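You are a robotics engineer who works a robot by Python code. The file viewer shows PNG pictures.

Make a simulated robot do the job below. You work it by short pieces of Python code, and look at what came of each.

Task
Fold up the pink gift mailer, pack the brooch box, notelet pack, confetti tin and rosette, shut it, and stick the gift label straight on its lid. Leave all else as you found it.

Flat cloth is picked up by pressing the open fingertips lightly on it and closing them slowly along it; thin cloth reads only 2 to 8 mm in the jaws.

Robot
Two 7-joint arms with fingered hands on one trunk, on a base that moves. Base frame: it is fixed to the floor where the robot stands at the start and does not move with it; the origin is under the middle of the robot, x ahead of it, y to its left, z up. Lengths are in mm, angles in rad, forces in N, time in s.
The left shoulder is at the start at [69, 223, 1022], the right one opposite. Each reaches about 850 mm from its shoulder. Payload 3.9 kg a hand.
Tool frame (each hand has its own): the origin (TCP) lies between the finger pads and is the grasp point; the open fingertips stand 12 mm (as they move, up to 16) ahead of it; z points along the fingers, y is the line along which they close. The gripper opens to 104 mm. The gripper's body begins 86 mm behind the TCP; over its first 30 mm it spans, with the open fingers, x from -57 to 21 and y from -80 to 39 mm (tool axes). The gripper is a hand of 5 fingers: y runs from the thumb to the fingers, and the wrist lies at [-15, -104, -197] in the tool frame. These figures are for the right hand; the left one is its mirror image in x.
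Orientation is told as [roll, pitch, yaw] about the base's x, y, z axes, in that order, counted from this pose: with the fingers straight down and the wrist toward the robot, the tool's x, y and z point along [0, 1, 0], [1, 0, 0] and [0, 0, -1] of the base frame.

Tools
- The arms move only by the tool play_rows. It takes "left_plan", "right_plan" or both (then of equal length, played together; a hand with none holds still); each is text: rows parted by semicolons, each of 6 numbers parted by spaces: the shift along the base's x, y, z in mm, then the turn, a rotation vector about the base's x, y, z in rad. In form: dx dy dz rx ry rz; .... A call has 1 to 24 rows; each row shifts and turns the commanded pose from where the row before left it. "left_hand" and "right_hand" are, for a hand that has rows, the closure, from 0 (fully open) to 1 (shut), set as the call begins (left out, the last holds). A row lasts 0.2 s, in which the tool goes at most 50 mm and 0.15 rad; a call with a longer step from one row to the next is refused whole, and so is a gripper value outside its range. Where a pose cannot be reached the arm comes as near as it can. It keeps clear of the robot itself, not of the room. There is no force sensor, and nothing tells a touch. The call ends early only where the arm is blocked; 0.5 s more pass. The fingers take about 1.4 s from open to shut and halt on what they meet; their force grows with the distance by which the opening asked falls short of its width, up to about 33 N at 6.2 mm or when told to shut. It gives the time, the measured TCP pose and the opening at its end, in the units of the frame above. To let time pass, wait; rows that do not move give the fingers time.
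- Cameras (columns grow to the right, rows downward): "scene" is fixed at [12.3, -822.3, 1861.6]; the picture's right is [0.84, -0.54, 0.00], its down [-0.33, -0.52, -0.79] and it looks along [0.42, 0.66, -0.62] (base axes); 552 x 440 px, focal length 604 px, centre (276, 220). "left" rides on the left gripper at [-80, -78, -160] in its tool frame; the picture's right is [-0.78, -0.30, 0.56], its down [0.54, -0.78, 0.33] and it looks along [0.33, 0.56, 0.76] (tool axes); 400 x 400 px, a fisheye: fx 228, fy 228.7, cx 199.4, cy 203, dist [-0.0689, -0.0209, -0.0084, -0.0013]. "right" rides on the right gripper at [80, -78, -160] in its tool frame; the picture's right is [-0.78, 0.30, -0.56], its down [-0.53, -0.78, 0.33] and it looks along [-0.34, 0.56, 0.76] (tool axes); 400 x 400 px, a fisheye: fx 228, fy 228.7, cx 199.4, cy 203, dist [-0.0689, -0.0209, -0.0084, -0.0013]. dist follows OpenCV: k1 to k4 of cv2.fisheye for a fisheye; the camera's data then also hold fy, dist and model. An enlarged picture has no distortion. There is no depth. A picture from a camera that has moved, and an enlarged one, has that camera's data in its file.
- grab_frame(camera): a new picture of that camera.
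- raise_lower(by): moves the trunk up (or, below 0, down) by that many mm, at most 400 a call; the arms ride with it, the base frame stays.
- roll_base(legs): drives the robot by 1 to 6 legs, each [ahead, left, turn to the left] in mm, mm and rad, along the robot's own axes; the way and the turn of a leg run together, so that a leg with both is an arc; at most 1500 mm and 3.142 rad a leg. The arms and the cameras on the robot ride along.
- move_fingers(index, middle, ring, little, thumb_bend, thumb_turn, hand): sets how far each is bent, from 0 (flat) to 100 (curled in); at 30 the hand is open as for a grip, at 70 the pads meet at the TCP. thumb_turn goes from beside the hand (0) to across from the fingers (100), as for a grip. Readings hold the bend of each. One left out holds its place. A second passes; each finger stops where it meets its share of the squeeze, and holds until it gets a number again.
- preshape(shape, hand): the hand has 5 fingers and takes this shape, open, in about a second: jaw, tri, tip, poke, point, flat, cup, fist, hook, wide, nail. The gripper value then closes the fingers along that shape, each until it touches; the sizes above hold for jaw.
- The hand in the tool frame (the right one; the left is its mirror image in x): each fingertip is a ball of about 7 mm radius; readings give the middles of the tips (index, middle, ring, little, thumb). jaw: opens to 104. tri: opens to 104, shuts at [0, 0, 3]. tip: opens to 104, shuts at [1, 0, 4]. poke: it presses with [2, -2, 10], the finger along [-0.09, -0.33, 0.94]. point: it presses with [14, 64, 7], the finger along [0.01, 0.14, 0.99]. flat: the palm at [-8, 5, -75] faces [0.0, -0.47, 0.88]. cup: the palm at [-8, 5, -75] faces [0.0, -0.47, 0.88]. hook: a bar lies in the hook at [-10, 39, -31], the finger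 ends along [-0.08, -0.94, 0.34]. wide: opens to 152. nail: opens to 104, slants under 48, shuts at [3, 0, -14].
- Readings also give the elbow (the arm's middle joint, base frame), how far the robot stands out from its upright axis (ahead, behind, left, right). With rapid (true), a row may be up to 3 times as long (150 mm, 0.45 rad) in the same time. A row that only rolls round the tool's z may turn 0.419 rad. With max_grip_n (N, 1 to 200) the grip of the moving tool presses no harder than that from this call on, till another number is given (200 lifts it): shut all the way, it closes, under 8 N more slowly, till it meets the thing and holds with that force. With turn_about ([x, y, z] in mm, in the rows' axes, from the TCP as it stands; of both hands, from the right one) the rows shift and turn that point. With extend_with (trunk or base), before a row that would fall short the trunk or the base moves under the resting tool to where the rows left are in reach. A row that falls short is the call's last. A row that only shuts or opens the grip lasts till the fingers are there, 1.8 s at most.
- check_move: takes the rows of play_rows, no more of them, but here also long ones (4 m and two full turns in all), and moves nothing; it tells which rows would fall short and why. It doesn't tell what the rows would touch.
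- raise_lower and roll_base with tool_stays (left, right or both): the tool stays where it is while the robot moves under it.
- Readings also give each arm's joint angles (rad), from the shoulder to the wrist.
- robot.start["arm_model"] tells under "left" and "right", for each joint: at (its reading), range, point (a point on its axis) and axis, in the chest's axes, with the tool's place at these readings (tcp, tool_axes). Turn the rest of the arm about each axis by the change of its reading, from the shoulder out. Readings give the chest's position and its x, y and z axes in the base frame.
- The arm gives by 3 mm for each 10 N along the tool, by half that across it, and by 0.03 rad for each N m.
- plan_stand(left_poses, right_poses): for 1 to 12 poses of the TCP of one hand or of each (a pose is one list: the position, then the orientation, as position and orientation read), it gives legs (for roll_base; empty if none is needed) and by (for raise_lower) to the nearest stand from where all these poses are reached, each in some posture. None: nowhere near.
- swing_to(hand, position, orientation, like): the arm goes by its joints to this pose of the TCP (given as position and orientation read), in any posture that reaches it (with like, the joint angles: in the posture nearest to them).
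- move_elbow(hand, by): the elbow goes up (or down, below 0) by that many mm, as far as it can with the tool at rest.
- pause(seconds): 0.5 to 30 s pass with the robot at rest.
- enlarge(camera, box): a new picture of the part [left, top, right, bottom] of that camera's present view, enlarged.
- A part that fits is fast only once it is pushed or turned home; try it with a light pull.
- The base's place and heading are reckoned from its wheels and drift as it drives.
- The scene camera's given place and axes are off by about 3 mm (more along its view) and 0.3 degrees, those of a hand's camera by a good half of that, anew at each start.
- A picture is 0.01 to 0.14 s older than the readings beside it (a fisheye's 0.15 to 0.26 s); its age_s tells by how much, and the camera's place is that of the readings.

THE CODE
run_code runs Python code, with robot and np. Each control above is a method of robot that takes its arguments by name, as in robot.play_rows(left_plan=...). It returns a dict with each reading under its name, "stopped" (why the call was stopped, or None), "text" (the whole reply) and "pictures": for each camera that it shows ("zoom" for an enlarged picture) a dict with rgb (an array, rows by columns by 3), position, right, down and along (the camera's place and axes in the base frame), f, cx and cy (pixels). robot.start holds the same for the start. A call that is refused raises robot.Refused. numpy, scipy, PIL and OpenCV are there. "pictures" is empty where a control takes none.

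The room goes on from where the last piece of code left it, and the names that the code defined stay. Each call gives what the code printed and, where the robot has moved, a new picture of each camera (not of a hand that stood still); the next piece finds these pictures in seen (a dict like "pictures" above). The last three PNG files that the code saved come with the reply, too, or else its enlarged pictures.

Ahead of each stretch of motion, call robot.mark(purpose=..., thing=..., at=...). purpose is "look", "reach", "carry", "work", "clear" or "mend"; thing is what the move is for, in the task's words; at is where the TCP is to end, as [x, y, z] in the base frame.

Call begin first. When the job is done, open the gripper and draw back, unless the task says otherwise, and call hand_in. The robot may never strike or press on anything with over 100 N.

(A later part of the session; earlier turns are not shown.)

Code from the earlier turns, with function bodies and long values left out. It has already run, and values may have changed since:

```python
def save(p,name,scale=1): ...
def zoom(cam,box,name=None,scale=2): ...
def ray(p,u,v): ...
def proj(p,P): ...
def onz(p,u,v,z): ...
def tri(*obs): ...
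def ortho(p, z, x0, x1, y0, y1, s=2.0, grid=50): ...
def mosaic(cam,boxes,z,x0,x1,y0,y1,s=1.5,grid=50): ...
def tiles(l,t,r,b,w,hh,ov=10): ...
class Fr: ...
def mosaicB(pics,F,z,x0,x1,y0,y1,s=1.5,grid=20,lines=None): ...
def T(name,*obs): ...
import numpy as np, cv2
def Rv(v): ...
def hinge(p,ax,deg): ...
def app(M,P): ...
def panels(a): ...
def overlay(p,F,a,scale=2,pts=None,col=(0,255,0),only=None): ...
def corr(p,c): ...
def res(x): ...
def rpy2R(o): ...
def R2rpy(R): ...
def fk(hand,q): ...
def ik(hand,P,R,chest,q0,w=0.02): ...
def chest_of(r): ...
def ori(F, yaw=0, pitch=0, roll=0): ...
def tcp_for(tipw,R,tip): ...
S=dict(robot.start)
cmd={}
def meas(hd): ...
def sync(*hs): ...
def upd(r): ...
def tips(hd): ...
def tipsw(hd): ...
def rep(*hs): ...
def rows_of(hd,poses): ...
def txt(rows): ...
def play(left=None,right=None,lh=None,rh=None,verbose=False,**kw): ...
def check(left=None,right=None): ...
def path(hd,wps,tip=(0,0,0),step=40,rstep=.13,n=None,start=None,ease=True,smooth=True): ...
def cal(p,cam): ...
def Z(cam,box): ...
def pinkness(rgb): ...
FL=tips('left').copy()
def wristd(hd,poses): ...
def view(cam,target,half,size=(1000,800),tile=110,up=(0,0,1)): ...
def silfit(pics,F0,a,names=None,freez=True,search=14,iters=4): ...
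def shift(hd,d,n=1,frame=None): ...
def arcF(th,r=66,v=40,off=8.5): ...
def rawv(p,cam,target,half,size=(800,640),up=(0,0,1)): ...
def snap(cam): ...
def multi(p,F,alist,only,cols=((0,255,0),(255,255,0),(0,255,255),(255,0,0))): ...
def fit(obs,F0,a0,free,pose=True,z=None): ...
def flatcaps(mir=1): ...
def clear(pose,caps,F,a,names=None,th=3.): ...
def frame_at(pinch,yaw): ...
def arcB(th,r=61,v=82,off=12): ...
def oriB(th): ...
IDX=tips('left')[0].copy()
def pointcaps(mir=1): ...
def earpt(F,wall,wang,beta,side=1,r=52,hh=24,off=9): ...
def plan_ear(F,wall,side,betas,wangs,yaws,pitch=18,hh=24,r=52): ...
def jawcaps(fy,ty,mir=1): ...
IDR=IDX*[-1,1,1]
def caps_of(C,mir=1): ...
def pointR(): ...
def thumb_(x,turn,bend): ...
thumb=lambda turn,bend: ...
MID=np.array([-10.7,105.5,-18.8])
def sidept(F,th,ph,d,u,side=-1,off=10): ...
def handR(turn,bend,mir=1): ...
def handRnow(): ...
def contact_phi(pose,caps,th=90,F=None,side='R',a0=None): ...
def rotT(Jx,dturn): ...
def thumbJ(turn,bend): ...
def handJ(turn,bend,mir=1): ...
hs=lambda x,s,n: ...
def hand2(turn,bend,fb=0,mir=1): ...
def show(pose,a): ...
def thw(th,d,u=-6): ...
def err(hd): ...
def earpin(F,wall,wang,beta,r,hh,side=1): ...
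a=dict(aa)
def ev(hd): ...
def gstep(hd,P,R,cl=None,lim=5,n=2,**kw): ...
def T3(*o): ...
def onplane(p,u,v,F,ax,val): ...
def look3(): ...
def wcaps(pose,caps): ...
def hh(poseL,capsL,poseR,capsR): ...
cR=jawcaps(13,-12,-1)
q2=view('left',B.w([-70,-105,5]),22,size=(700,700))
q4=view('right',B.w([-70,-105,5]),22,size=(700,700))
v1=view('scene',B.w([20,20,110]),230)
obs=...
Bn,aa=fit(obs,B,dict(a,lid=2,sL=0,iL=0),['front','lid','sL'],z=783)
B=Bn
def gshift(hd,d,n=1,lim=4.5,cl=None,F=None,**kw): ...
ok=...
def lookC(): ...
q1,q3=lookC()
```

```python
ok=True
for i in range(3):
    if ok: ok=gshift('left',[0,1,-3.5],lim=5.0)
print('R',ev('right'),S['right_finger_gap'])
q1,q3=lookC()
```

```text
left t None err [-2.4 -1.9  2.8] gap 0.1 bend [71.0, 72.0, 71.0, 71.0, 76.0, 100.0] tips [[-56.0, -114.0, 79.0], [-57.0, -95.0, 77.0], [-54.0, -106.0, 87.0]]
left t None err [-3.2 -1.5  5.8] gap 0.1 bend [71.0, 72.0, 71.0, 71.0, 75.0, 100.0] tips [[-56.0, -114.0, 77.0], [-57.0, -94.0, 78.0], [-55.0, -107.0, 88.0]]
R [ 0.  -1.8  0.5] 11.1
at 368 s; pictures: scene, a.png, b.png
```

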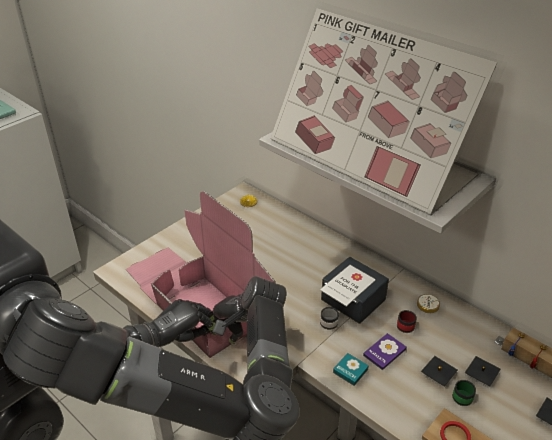

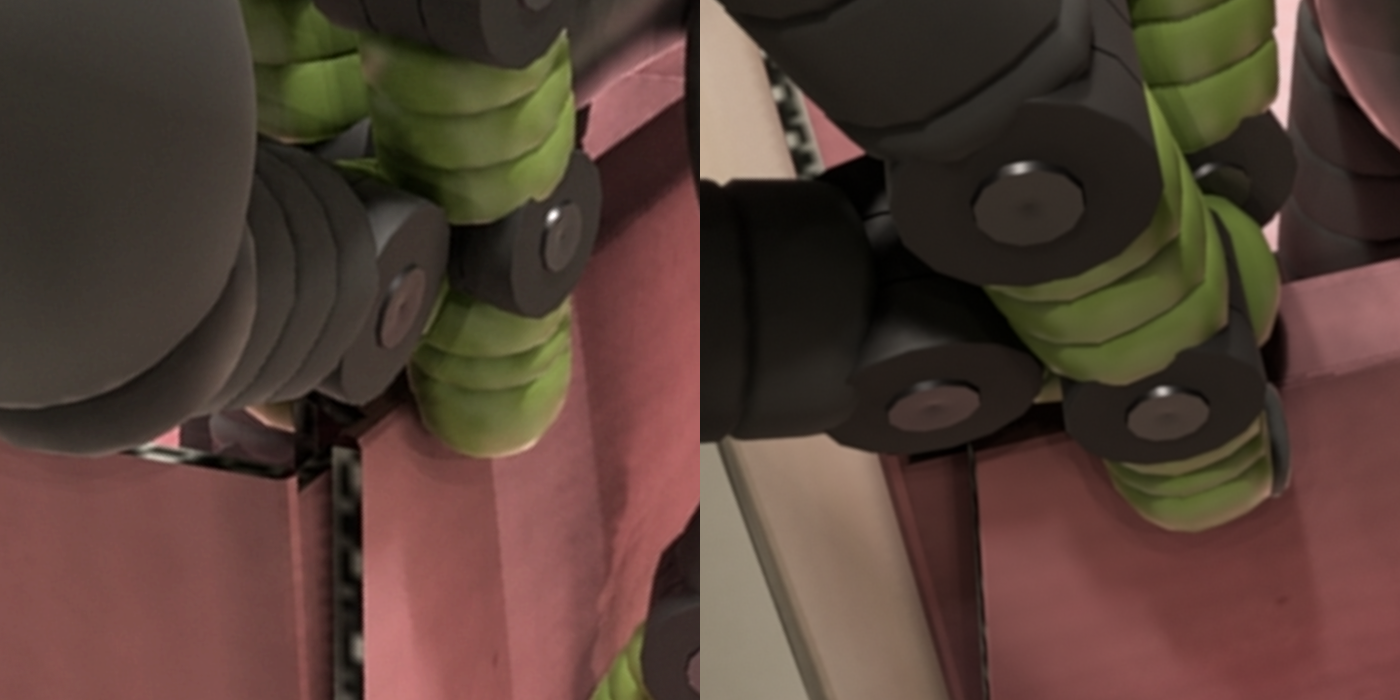

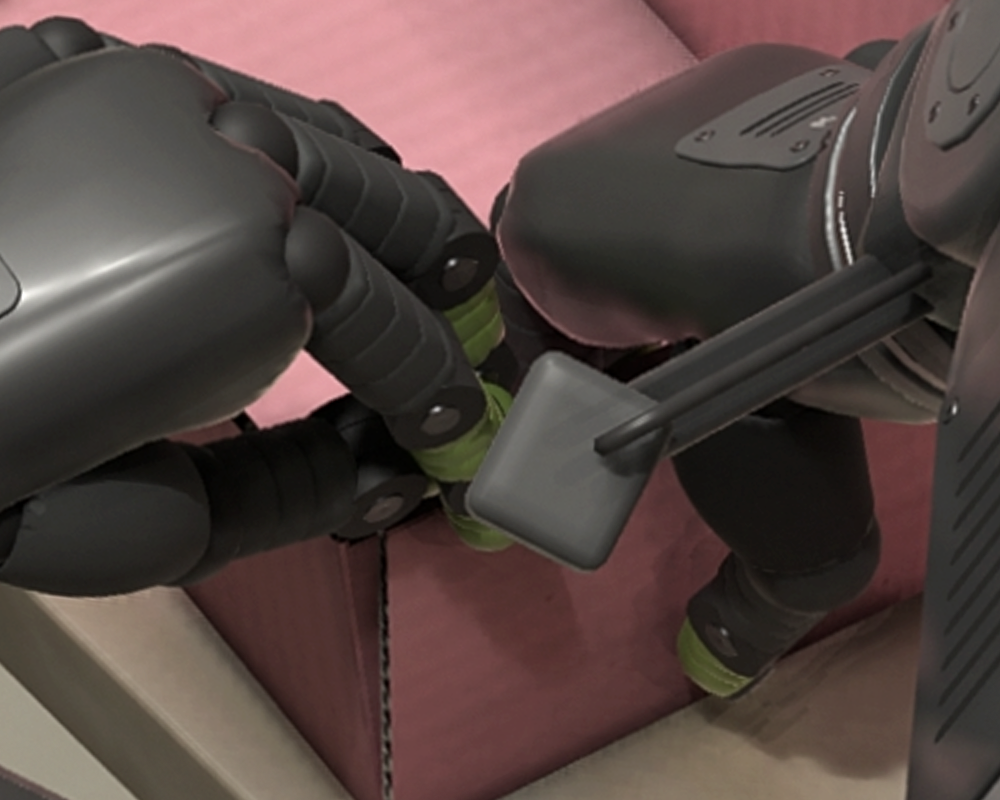

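```python
ok=gshift('right',[0,0.5,-1],n=3,cl=0.83)
print('L',ev('left'),B.l(tipsw('left'))[4].round(1))
q1,q3=lookC()
```

```text
right t None err [-0.8 -1.   0.4] gap 17.2 bend [66.0, 65.0, 66.0, 67.0, 65.0, 100.0] tips [[-18.0, -95.0, 12.0], [-2.0, -92.0, 13.0], [-12.0, -115.0, 14.0]]
L [-3.3 -2.1  3.2] [ -53.5 -104.9   87.2]
at 369 s; pictures: scene, right, a.png, b.png
```

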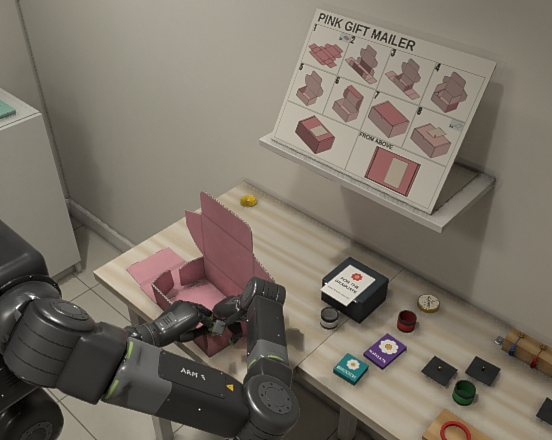

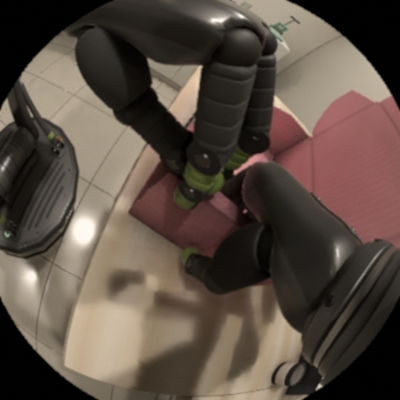

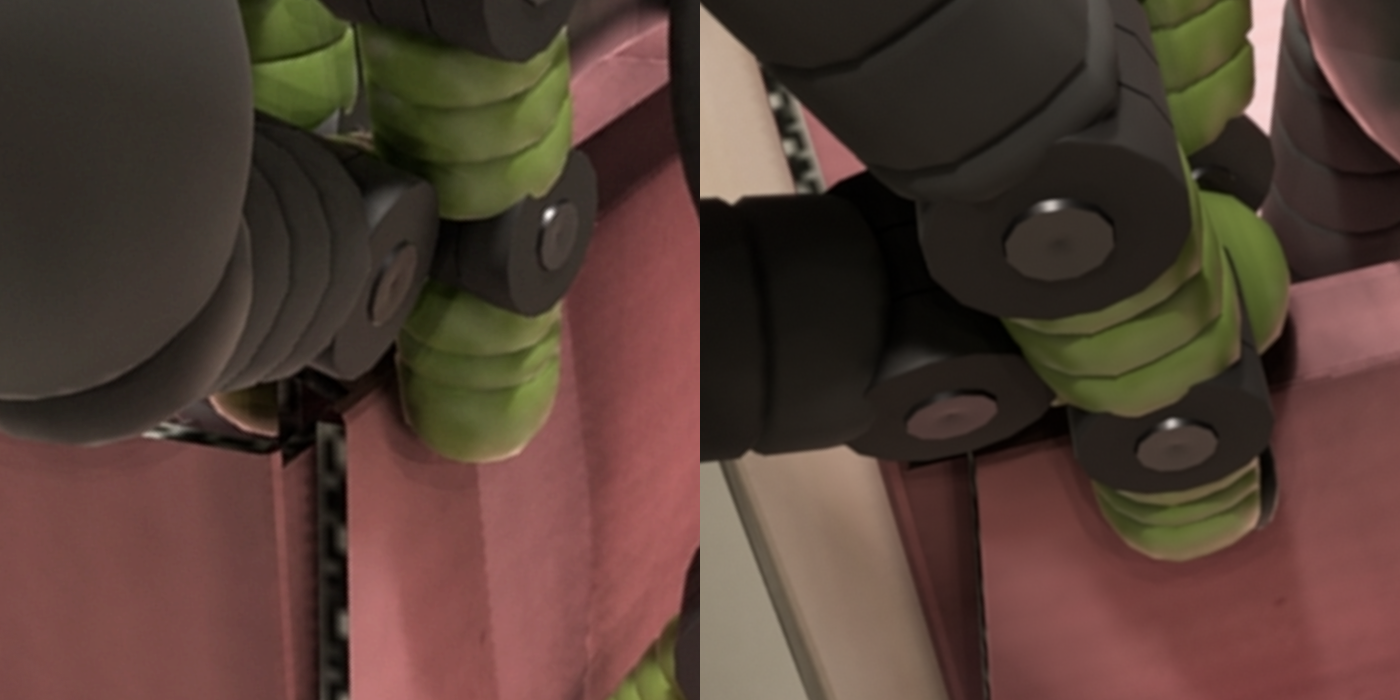

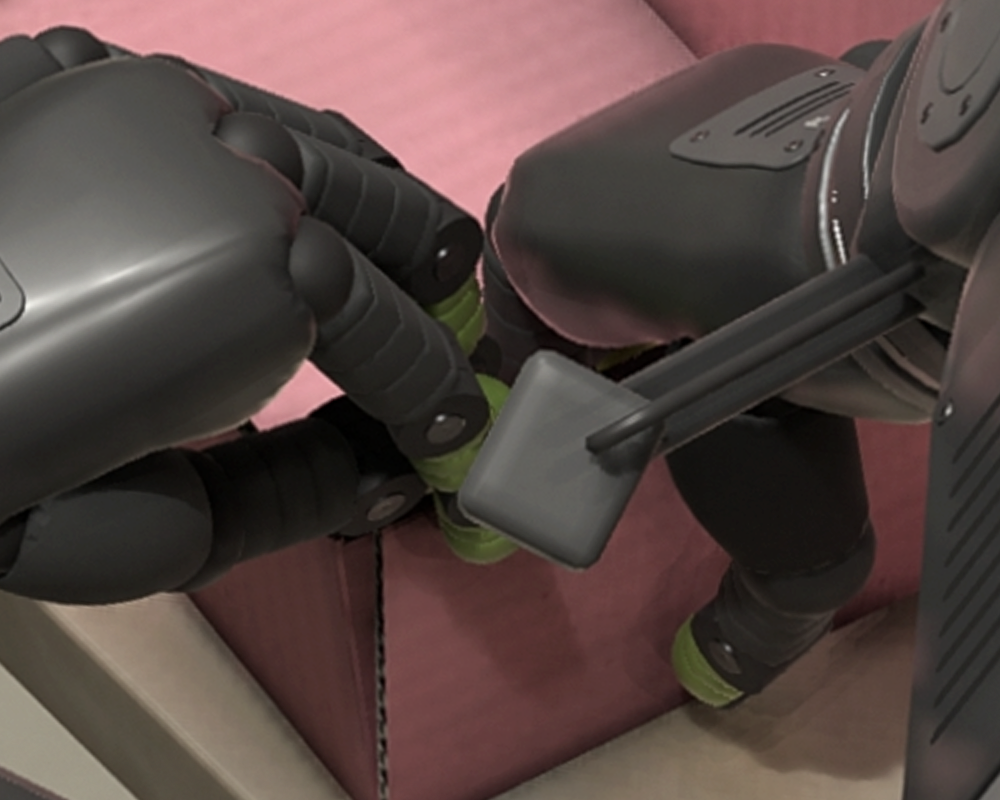

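```python
ok=gshift('left',[1,1,-3.5],lim=6.5)
if ok: ok=gshift('left',[0,0,-2.5],lim=7)
print('R',ev('right'),S['right_finger_gap'],B.l(tipsw('right'))[[0,1,4]].round(0).tolist())
q1,q3=lookC()
q5=view('left',B.w([-10,-100,83]),22,size=(700,700)); q6=view('right',B.w([-25,-100,80]),22,size=(700,700)); save(np.hstack([q5['rgb'],q6['rgb']]),'c.png')
```

```text
left t None err [-3.7 -3.6  6.4] gap 0.1 bend [71.0, 72.0, 71.0, 71.0, 78.0, 100.0] tips [[-57.0, -114.0, 74.0], [-58.0, -94.0, 74.0], [-53.0, -106.0, 89.0]]
R [-0.8 -1.2  0.4] 17.0 [[-18.0, -91.0, 11.0], [-2.0, -91.0, 11.0], [-11.0, -124.0, 12.0]]
at 370 s; pictures: scene, a.png, b.png, c.png
```

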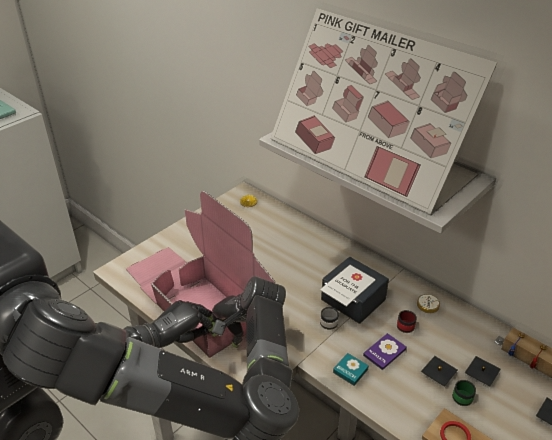

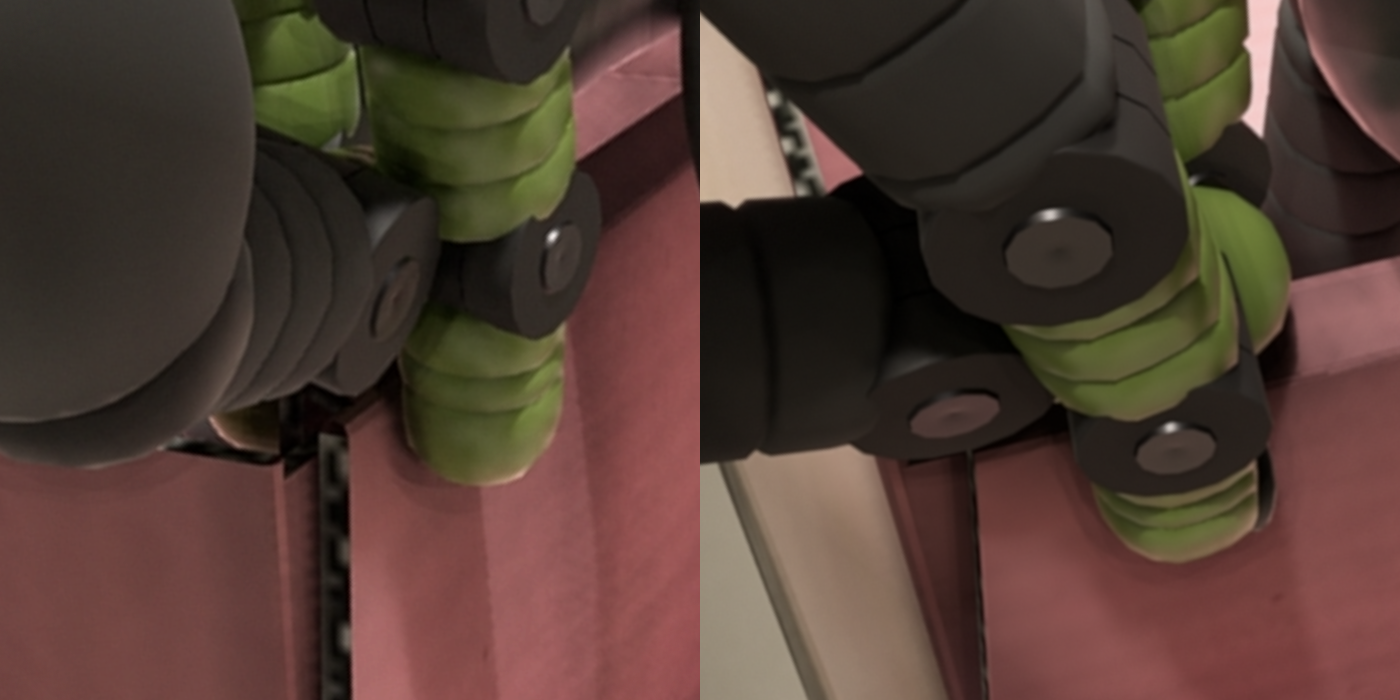

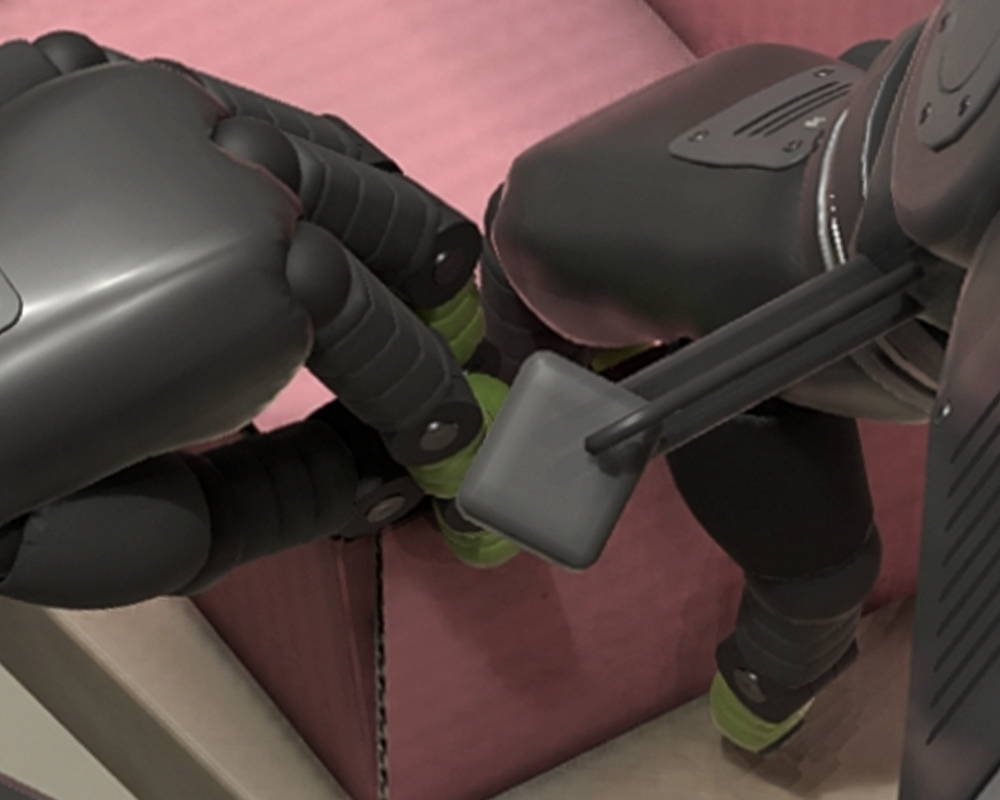

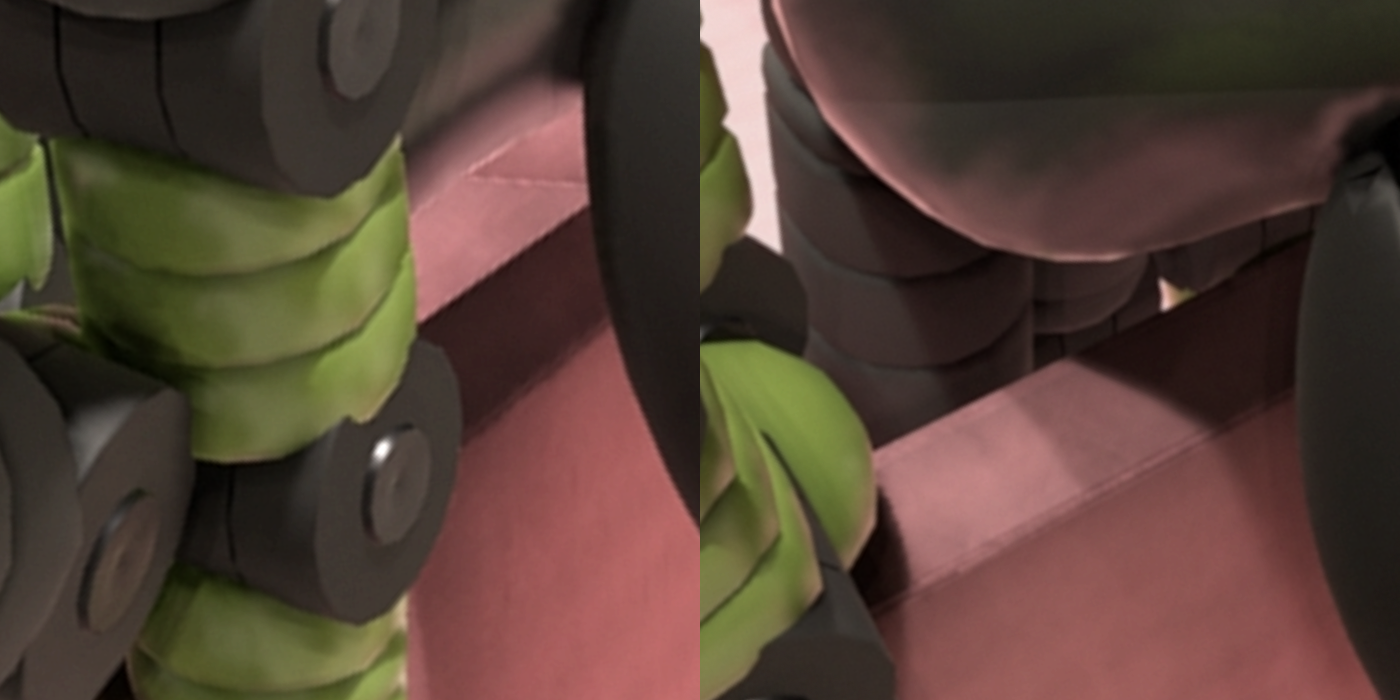

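```python
robot.mark(purpose="mend",thing="pink gift mailer, front wall upright",at=B.w([-76,-92,76]).round().tolist())
ok=gshift('right',[0,-0.5,1],n=4,cl=1.0,max_grip_n=9)
RP=ori(B,-10,-55); IXc=np.array([-6,20,3.])
Pt=tcp_for(B.w([-66,-102,93]),RP,IXc); print('TCP',B.l(Pt),'thumb',B.l(Pt+RP@np.array([0,-21,2.5])))
P0=cmd['left'][0]
p1=path('left',[(P0+[0,0,30],None)],n=2,ease=False)
p2=path('left',[(Pt+B.R@np.array([-5,0,26]),RP),(Pt+B.R@np.array([-3,0,0]),RP)],start=p1[-1],step=15)
c2=jawcaps(20,-21,1)
print([clear(p,c2,B,a,['front','sR','iR']) for p in p2]); print([hh(p,c2,cmd['right'],cR)[0] for p in p2])
r=check(left=p1+p2)
```

```text
right t None err [-0.  -1.8  0.1] gap 5.6 bend [65.0, 67.0, 68.0, 70.0, 69.0, 100.0] tips [[-18.0, -97.0, 12.0], [-1.0, -96.0, 12.0], [-11.0, -116.0, 13.0]]
TCP [-78.7 -93.7  78.3] thumb [-88.5 -91.9  59.7]
[{'front': (-3, 0), 'sR': (2, 0), 'iR': (2, 0), 'table': 80}, {'front': (5, 0), 'sR': (14, 0), 'iR': (15, 0), 'table': 81}, {'front': (6, 0), 'sR': (16, 0), 'iR': (17, 0), 'table': 79}, {'front': (4, 0), 'sR': (15, 0), 'iR': (16, 0), 'table': 65}, {'front': (4, 0), 'sR': (7, 2), 'iR': (5, 2), 'table': 54}]
[10.3, 27.2, 31.4, 28.0, 25.9]
every row is in reach
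left fingertips at the last pose, as now bent (base frame): [[341.0, -3.0, 860.0], [340.0, 15.0, 860.0], [343.0, 31.0, 865.0], [334.0, 46.0, 874.0], [343.0, 5.0, 878.0]]
at 372 s; pictures: scene, right
```

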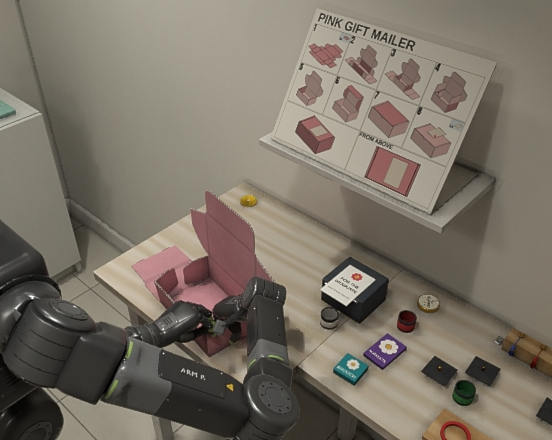

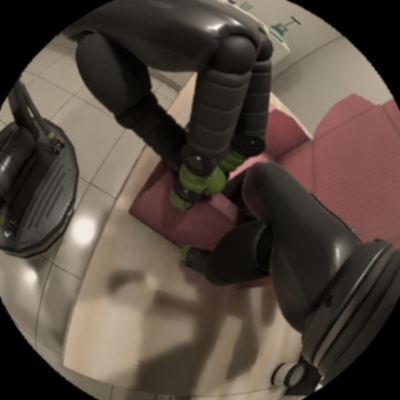

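```python
p1=path('left',[(P0+[0,0,34],None)],n=2,ease=False)
p2=path('left',[(Pt+B.R@np.array([-8,0,30]),RP),(Pt+B.R@np.array([-4,0,2]),RP)],start=p1[-1],step=15)
r=play(left=p1+p2[:2],lh=0.75)
print(ev('left'),B.l(tipsw('left')).round(0).tolist())
if err('left')<4.5: r=play(left=p2[2:])
print(ev('left'),B.l(tipsw('left')).round(0).tolist(), ev('right'))
q1,q3=lookC()
```

```text
[-2.6 -1.5  0.5] [[-67.0, -105.0, 121.0], [-65.0, -89.0, 121.0], [-65.0, -72.0, 124.0], [-72.0, -57.0, 132.0], [-94.0, -96.0, 91.0]]
[-0.9 -1.1  1.3] [[-70.0, -103.0, 96.0], [-67.0, -87.0, 96.0], [-67.0, -70.0, 99.0], [-74.0, -54.0, 106.0], [-94.0, -92.0, 63.0]] [ 0.5 -1.4  0.4]
at 374 s; pictures: scene, left, a.png, b.png
```

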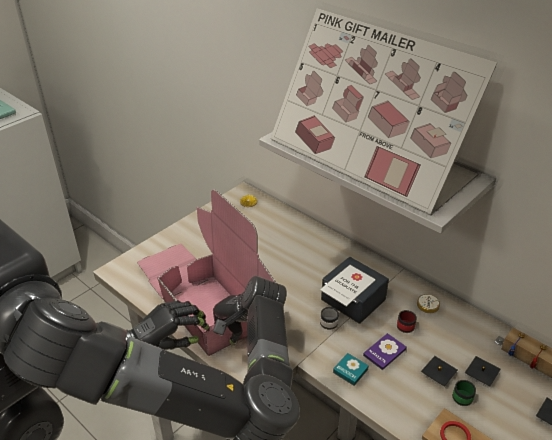

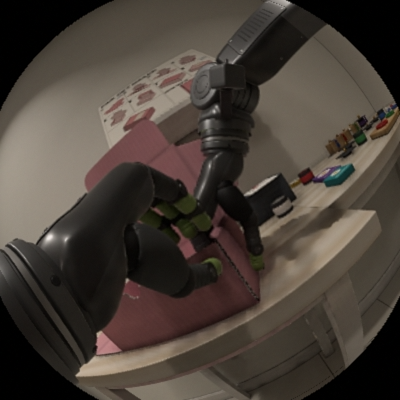

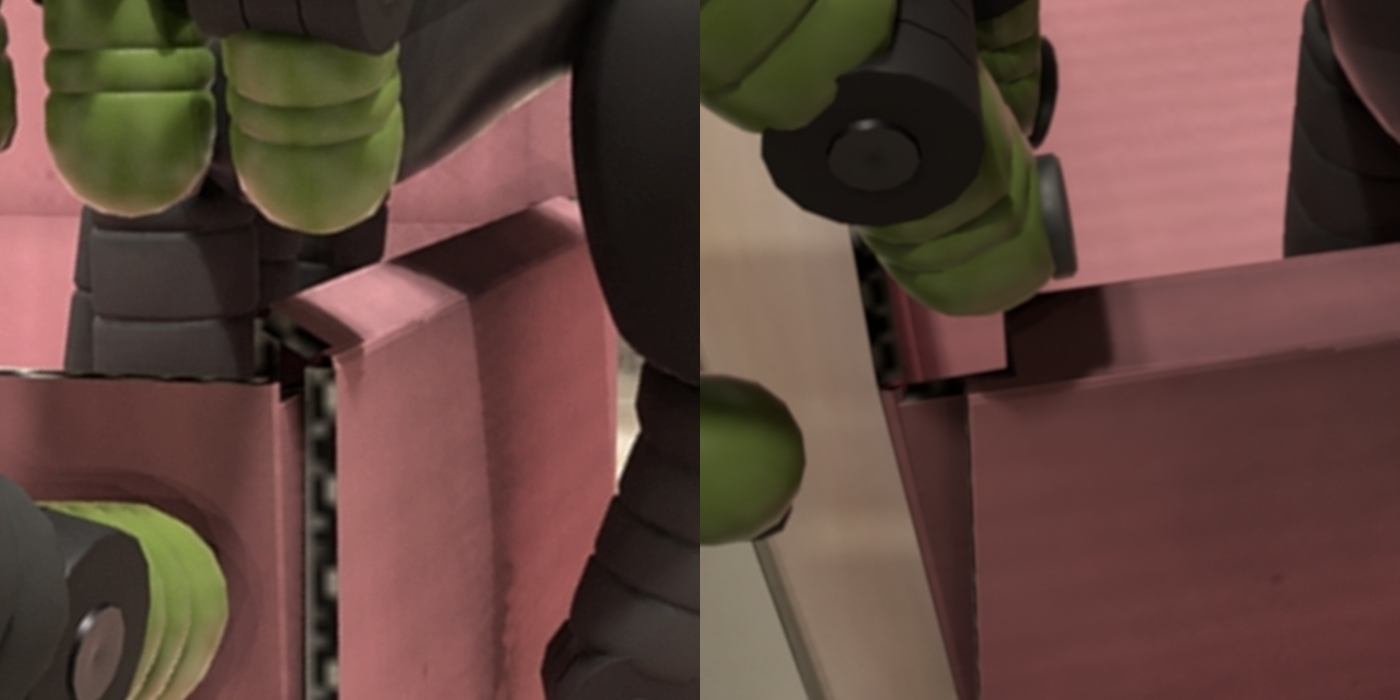

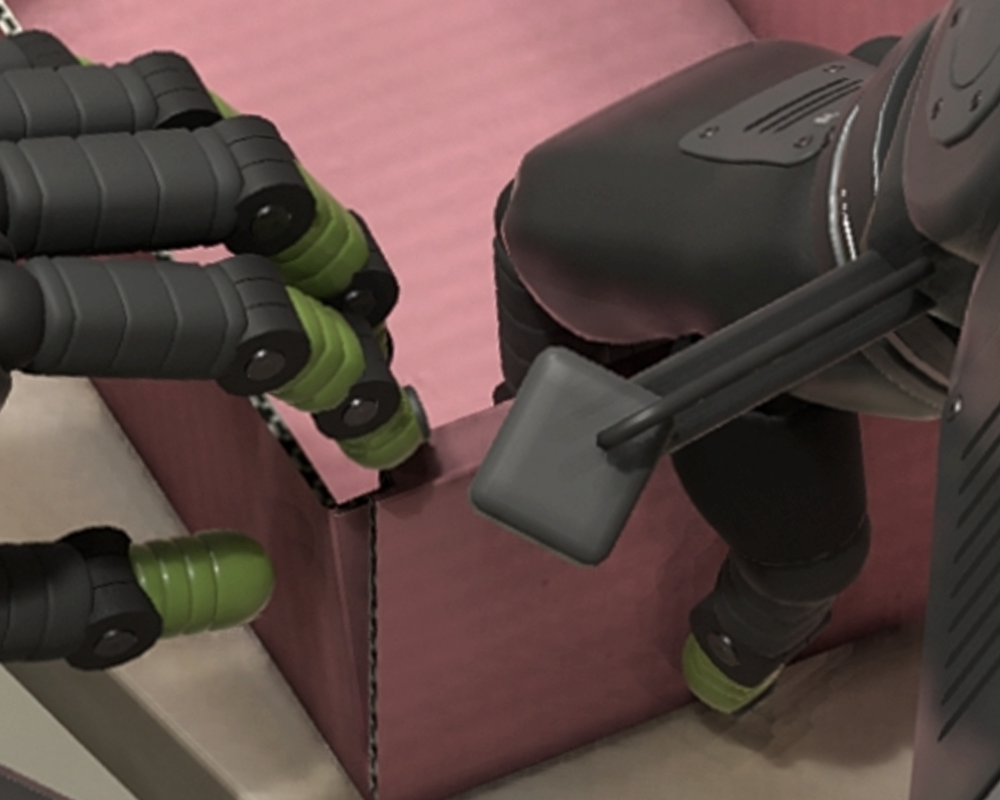

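```python
robot.mark(purpose="work",thing="pink gift mailer, front wall upright",at=B.w([-68,-92,77]).round().tolist())
ok=gshift('left',[11,-1,-2],n=2,lim=4.5)
if ok: ok=gshift('left',[4,0,0],n=1,lim=4.5)
print('R',ev('right'),S['right_finger_gap'],B.l(tipsw('right'))[[0,1,4]].round(0).tolist())
q1,q3=lookC()
```

```text
left t None err [-1.9 -0.   0.3] gap 26.5 bend [60.0, 60.0, 60.0, 60.0, 60.0, 100.0] tips [[-60.0, -103.0, 93.0], [-57.0, -87.0, 92.0], [-84.0, -92.0, 60.0]]
left t None err [-4.   0.8  0.9] gap 26.8 bend [60.0, 60.0, 60.0, 60.0, 60.0, 100.0] tips [[-58.0, -102.0, 94.0], [-55.0, -86.0, 93.0], [-81.0, -93.0, 59.0]]
R [ 0.8 -1.3  1.7] 4.8 [[-17.0, -96.0, 13.0], [0.0, -96.0, 14.0], [-10.0, -116.0, 15.0]]
at 376 s; pictures: scene, left, a.png, b.png
```

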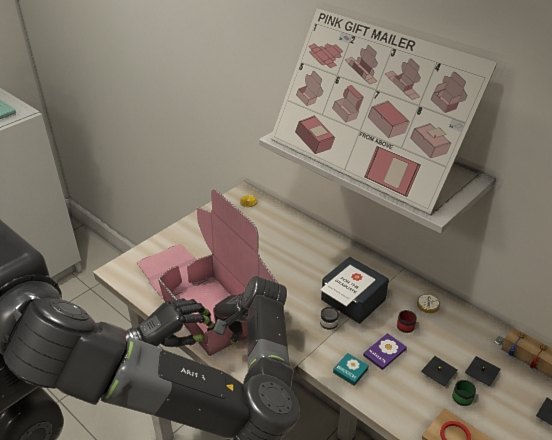

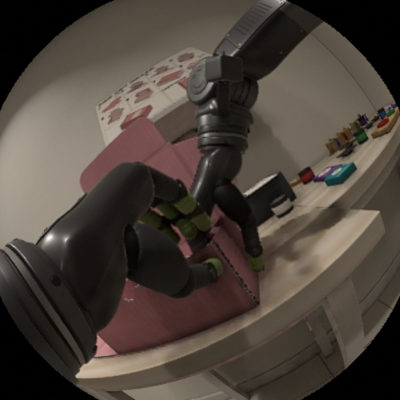

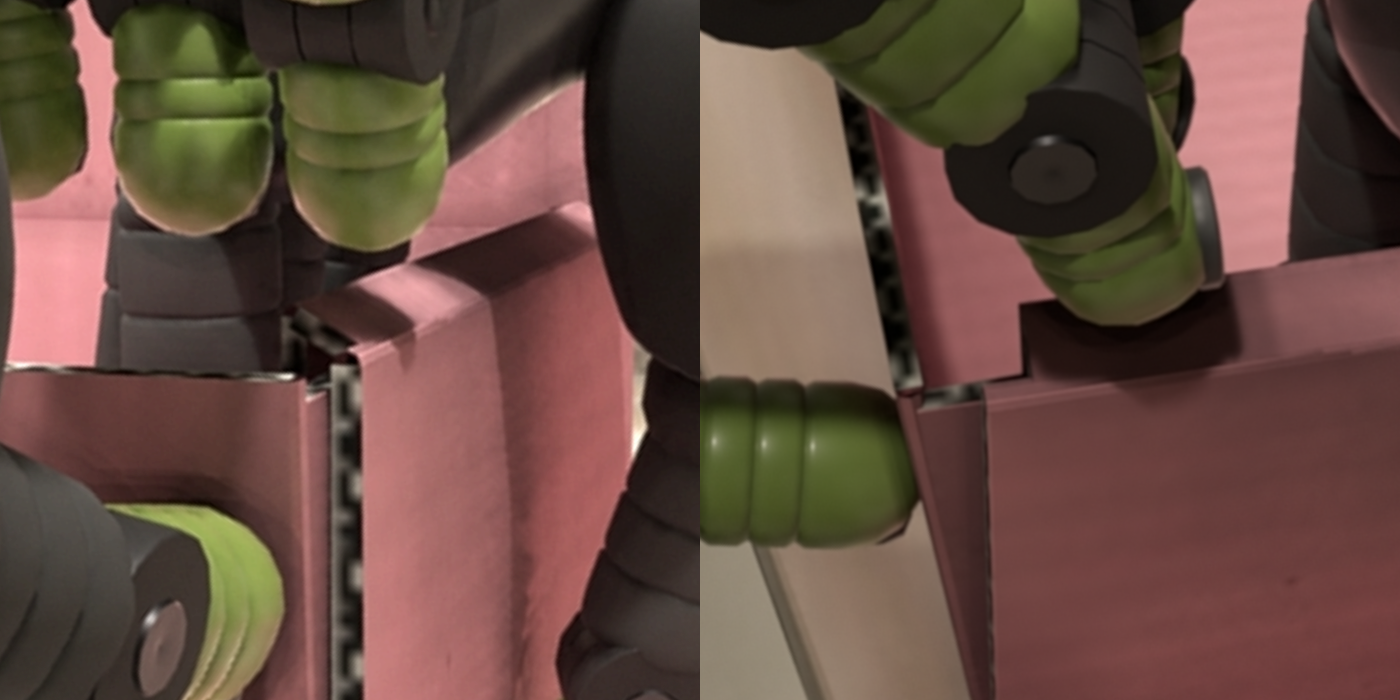

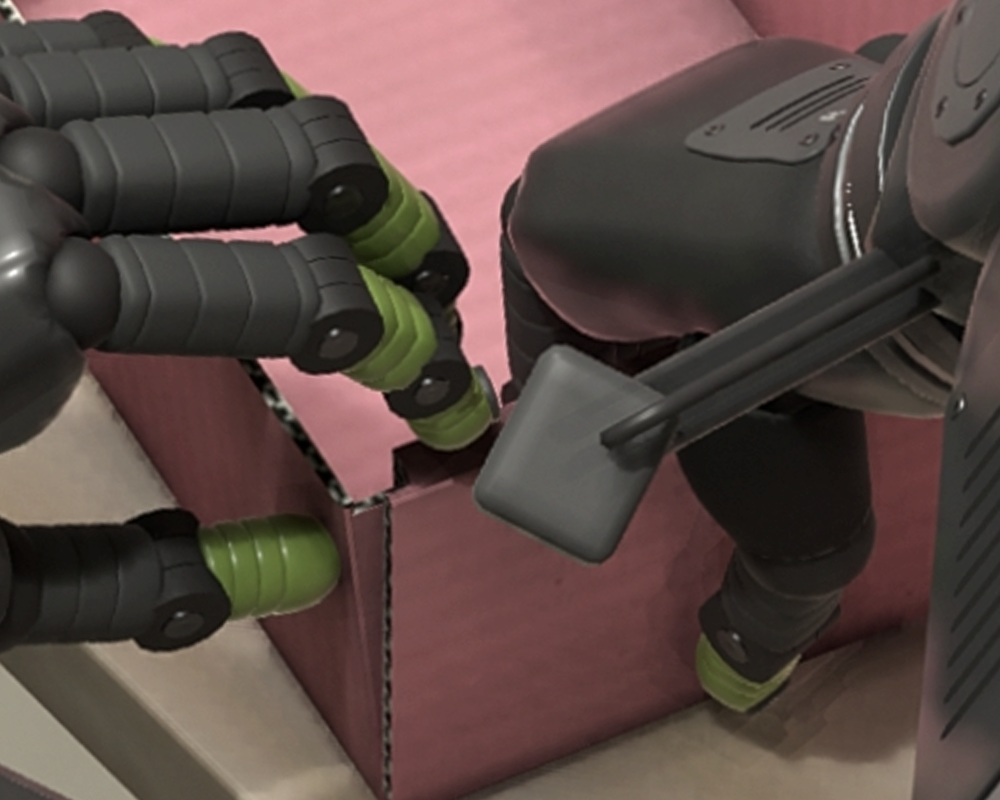

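```python
robot.mark(purpose="work",thing="pink gift mailer, check right side wall holds",at=cmd['right'][0].round().tolist())
PL=cmd['left'][0]+B.R@np.array([-2,0,0])
r=play(right=shift('right',[0,0,2],4),left=path('left',[(PL,None)],n=4,ease=False),rh=0.72)
print('R',ev('right'),S['right_finger_gap'],B.l(tipsw('right'))[[0,1,4]].round(0).tolist(),'L',ev('left'))
q1,q3=lookC()
v2=view('left',B.w([-40,-105,45]),75); save(v2['rgb'],'c.png')
```

```text
R [ 0.9 -0.5  0.4] 22.4 [[-17.0, -88.0, 14.0], [-0.0, -86.0, 16.0], [-9.0, -124.0, 15.0]] L [-2.8 -1.  -0.4]
at 379 s; pictures: scene, right, a.png, b.png, c.png
```

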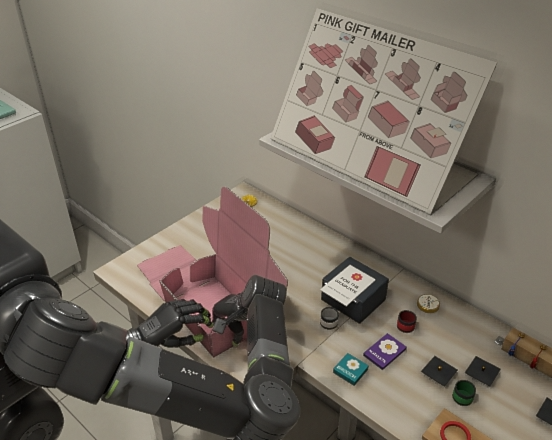

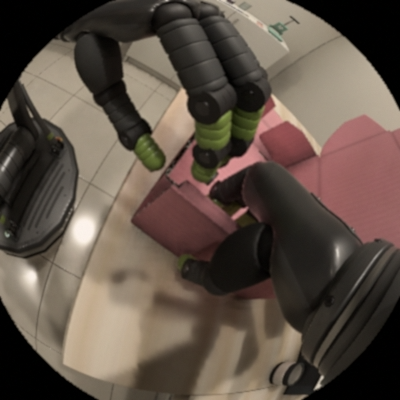

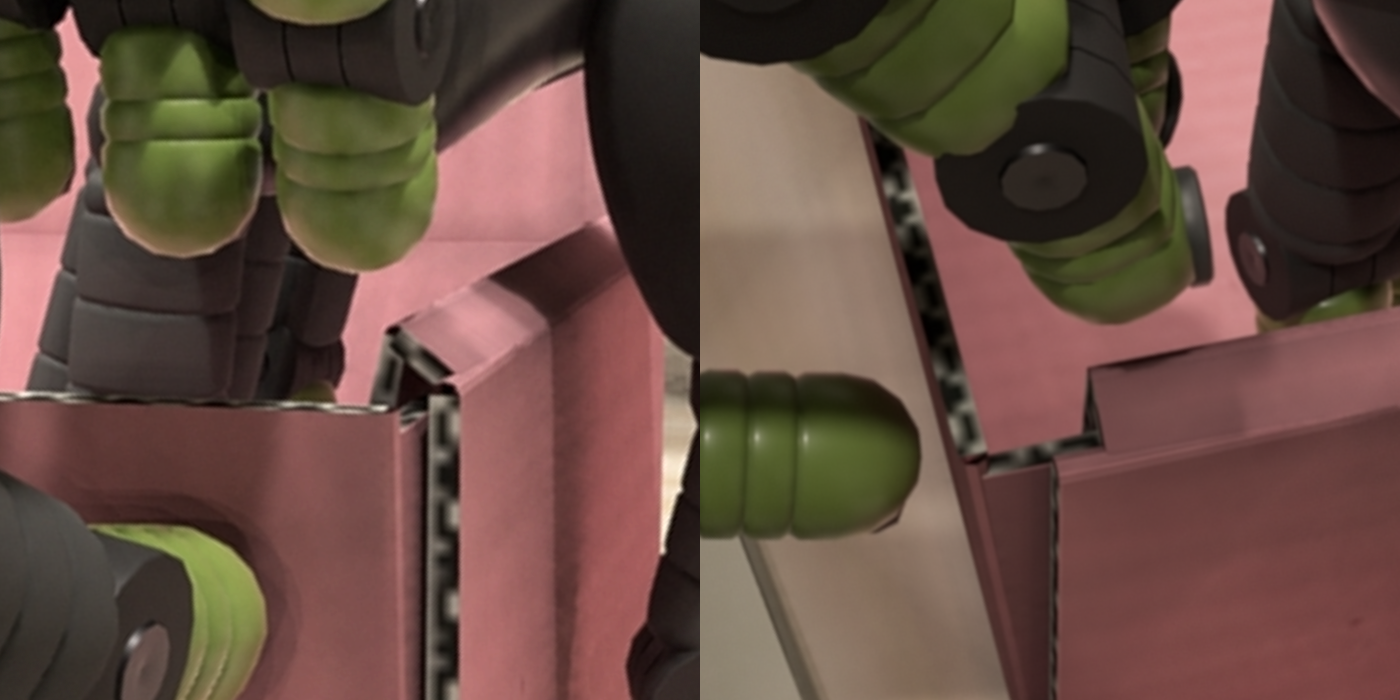

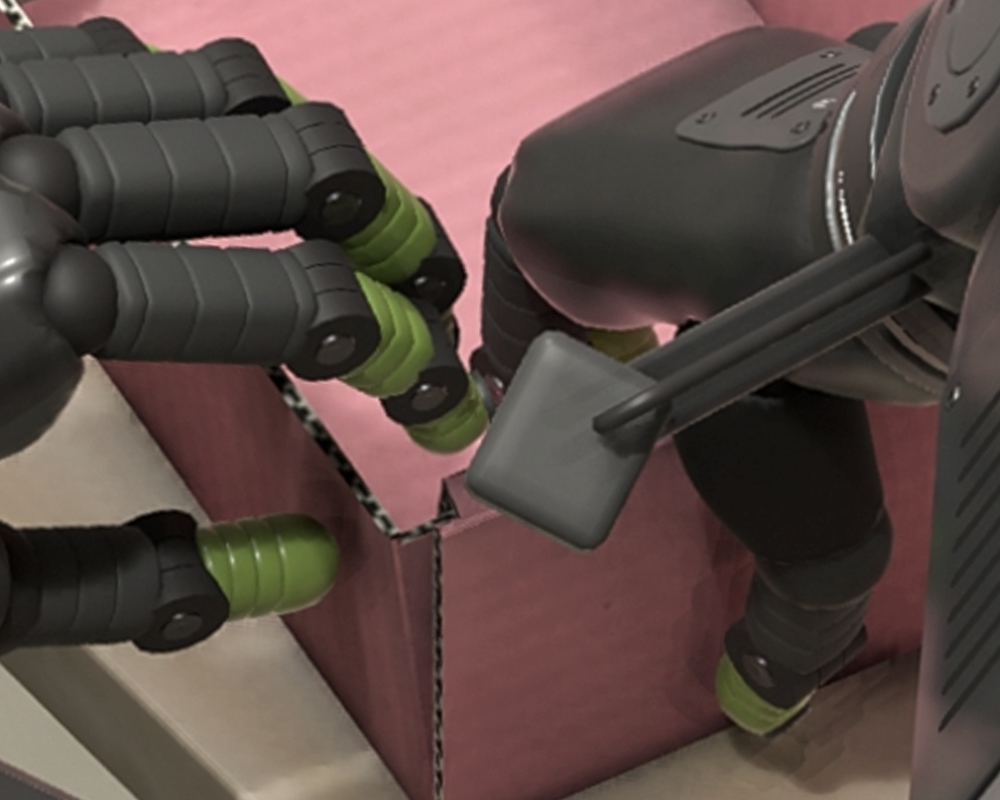

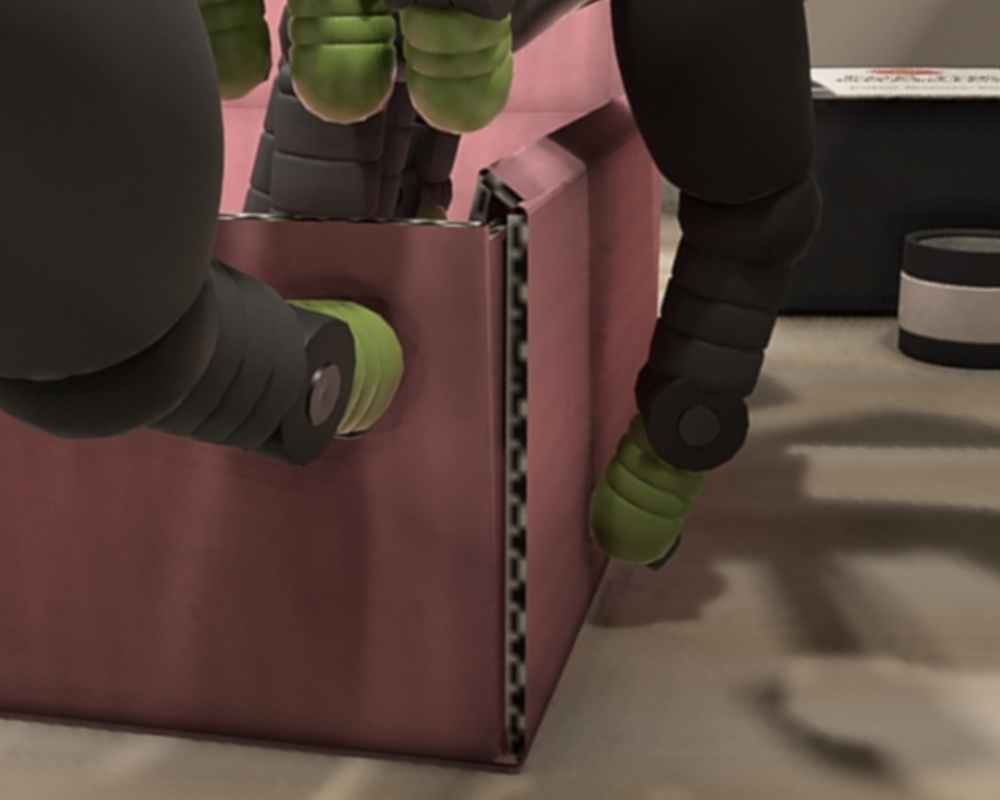

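```python
v1=view('scene',B.w([10,40,100]),230,size=(1200,1000)); save(v1['rgb'],'a.png')
v4=view('scene',B.w([10,120,50]),100,size=(1000,800)); save(v4['rgb'],'b.png')
v3=view('right',B.w([-50,-105,45]),90); save(v3['rgb'],'c.png')
print(FL,MID,IDR,IDX); 
```

```text
[[-12.4  95.9 -24. ]
 [ 10.7 105.5 -18.8]
 [ 33.3  97.7 -24.1]
 [ 54.   71.2 -30.5]
 [-40.   56.  -47.3]] [-10.7 105.5 -18.8] [ 11.6  95.7 -23.4] [-11.6  95.7 -23.4]
at 379 s; pictures: a.png, b.png, c.png
```

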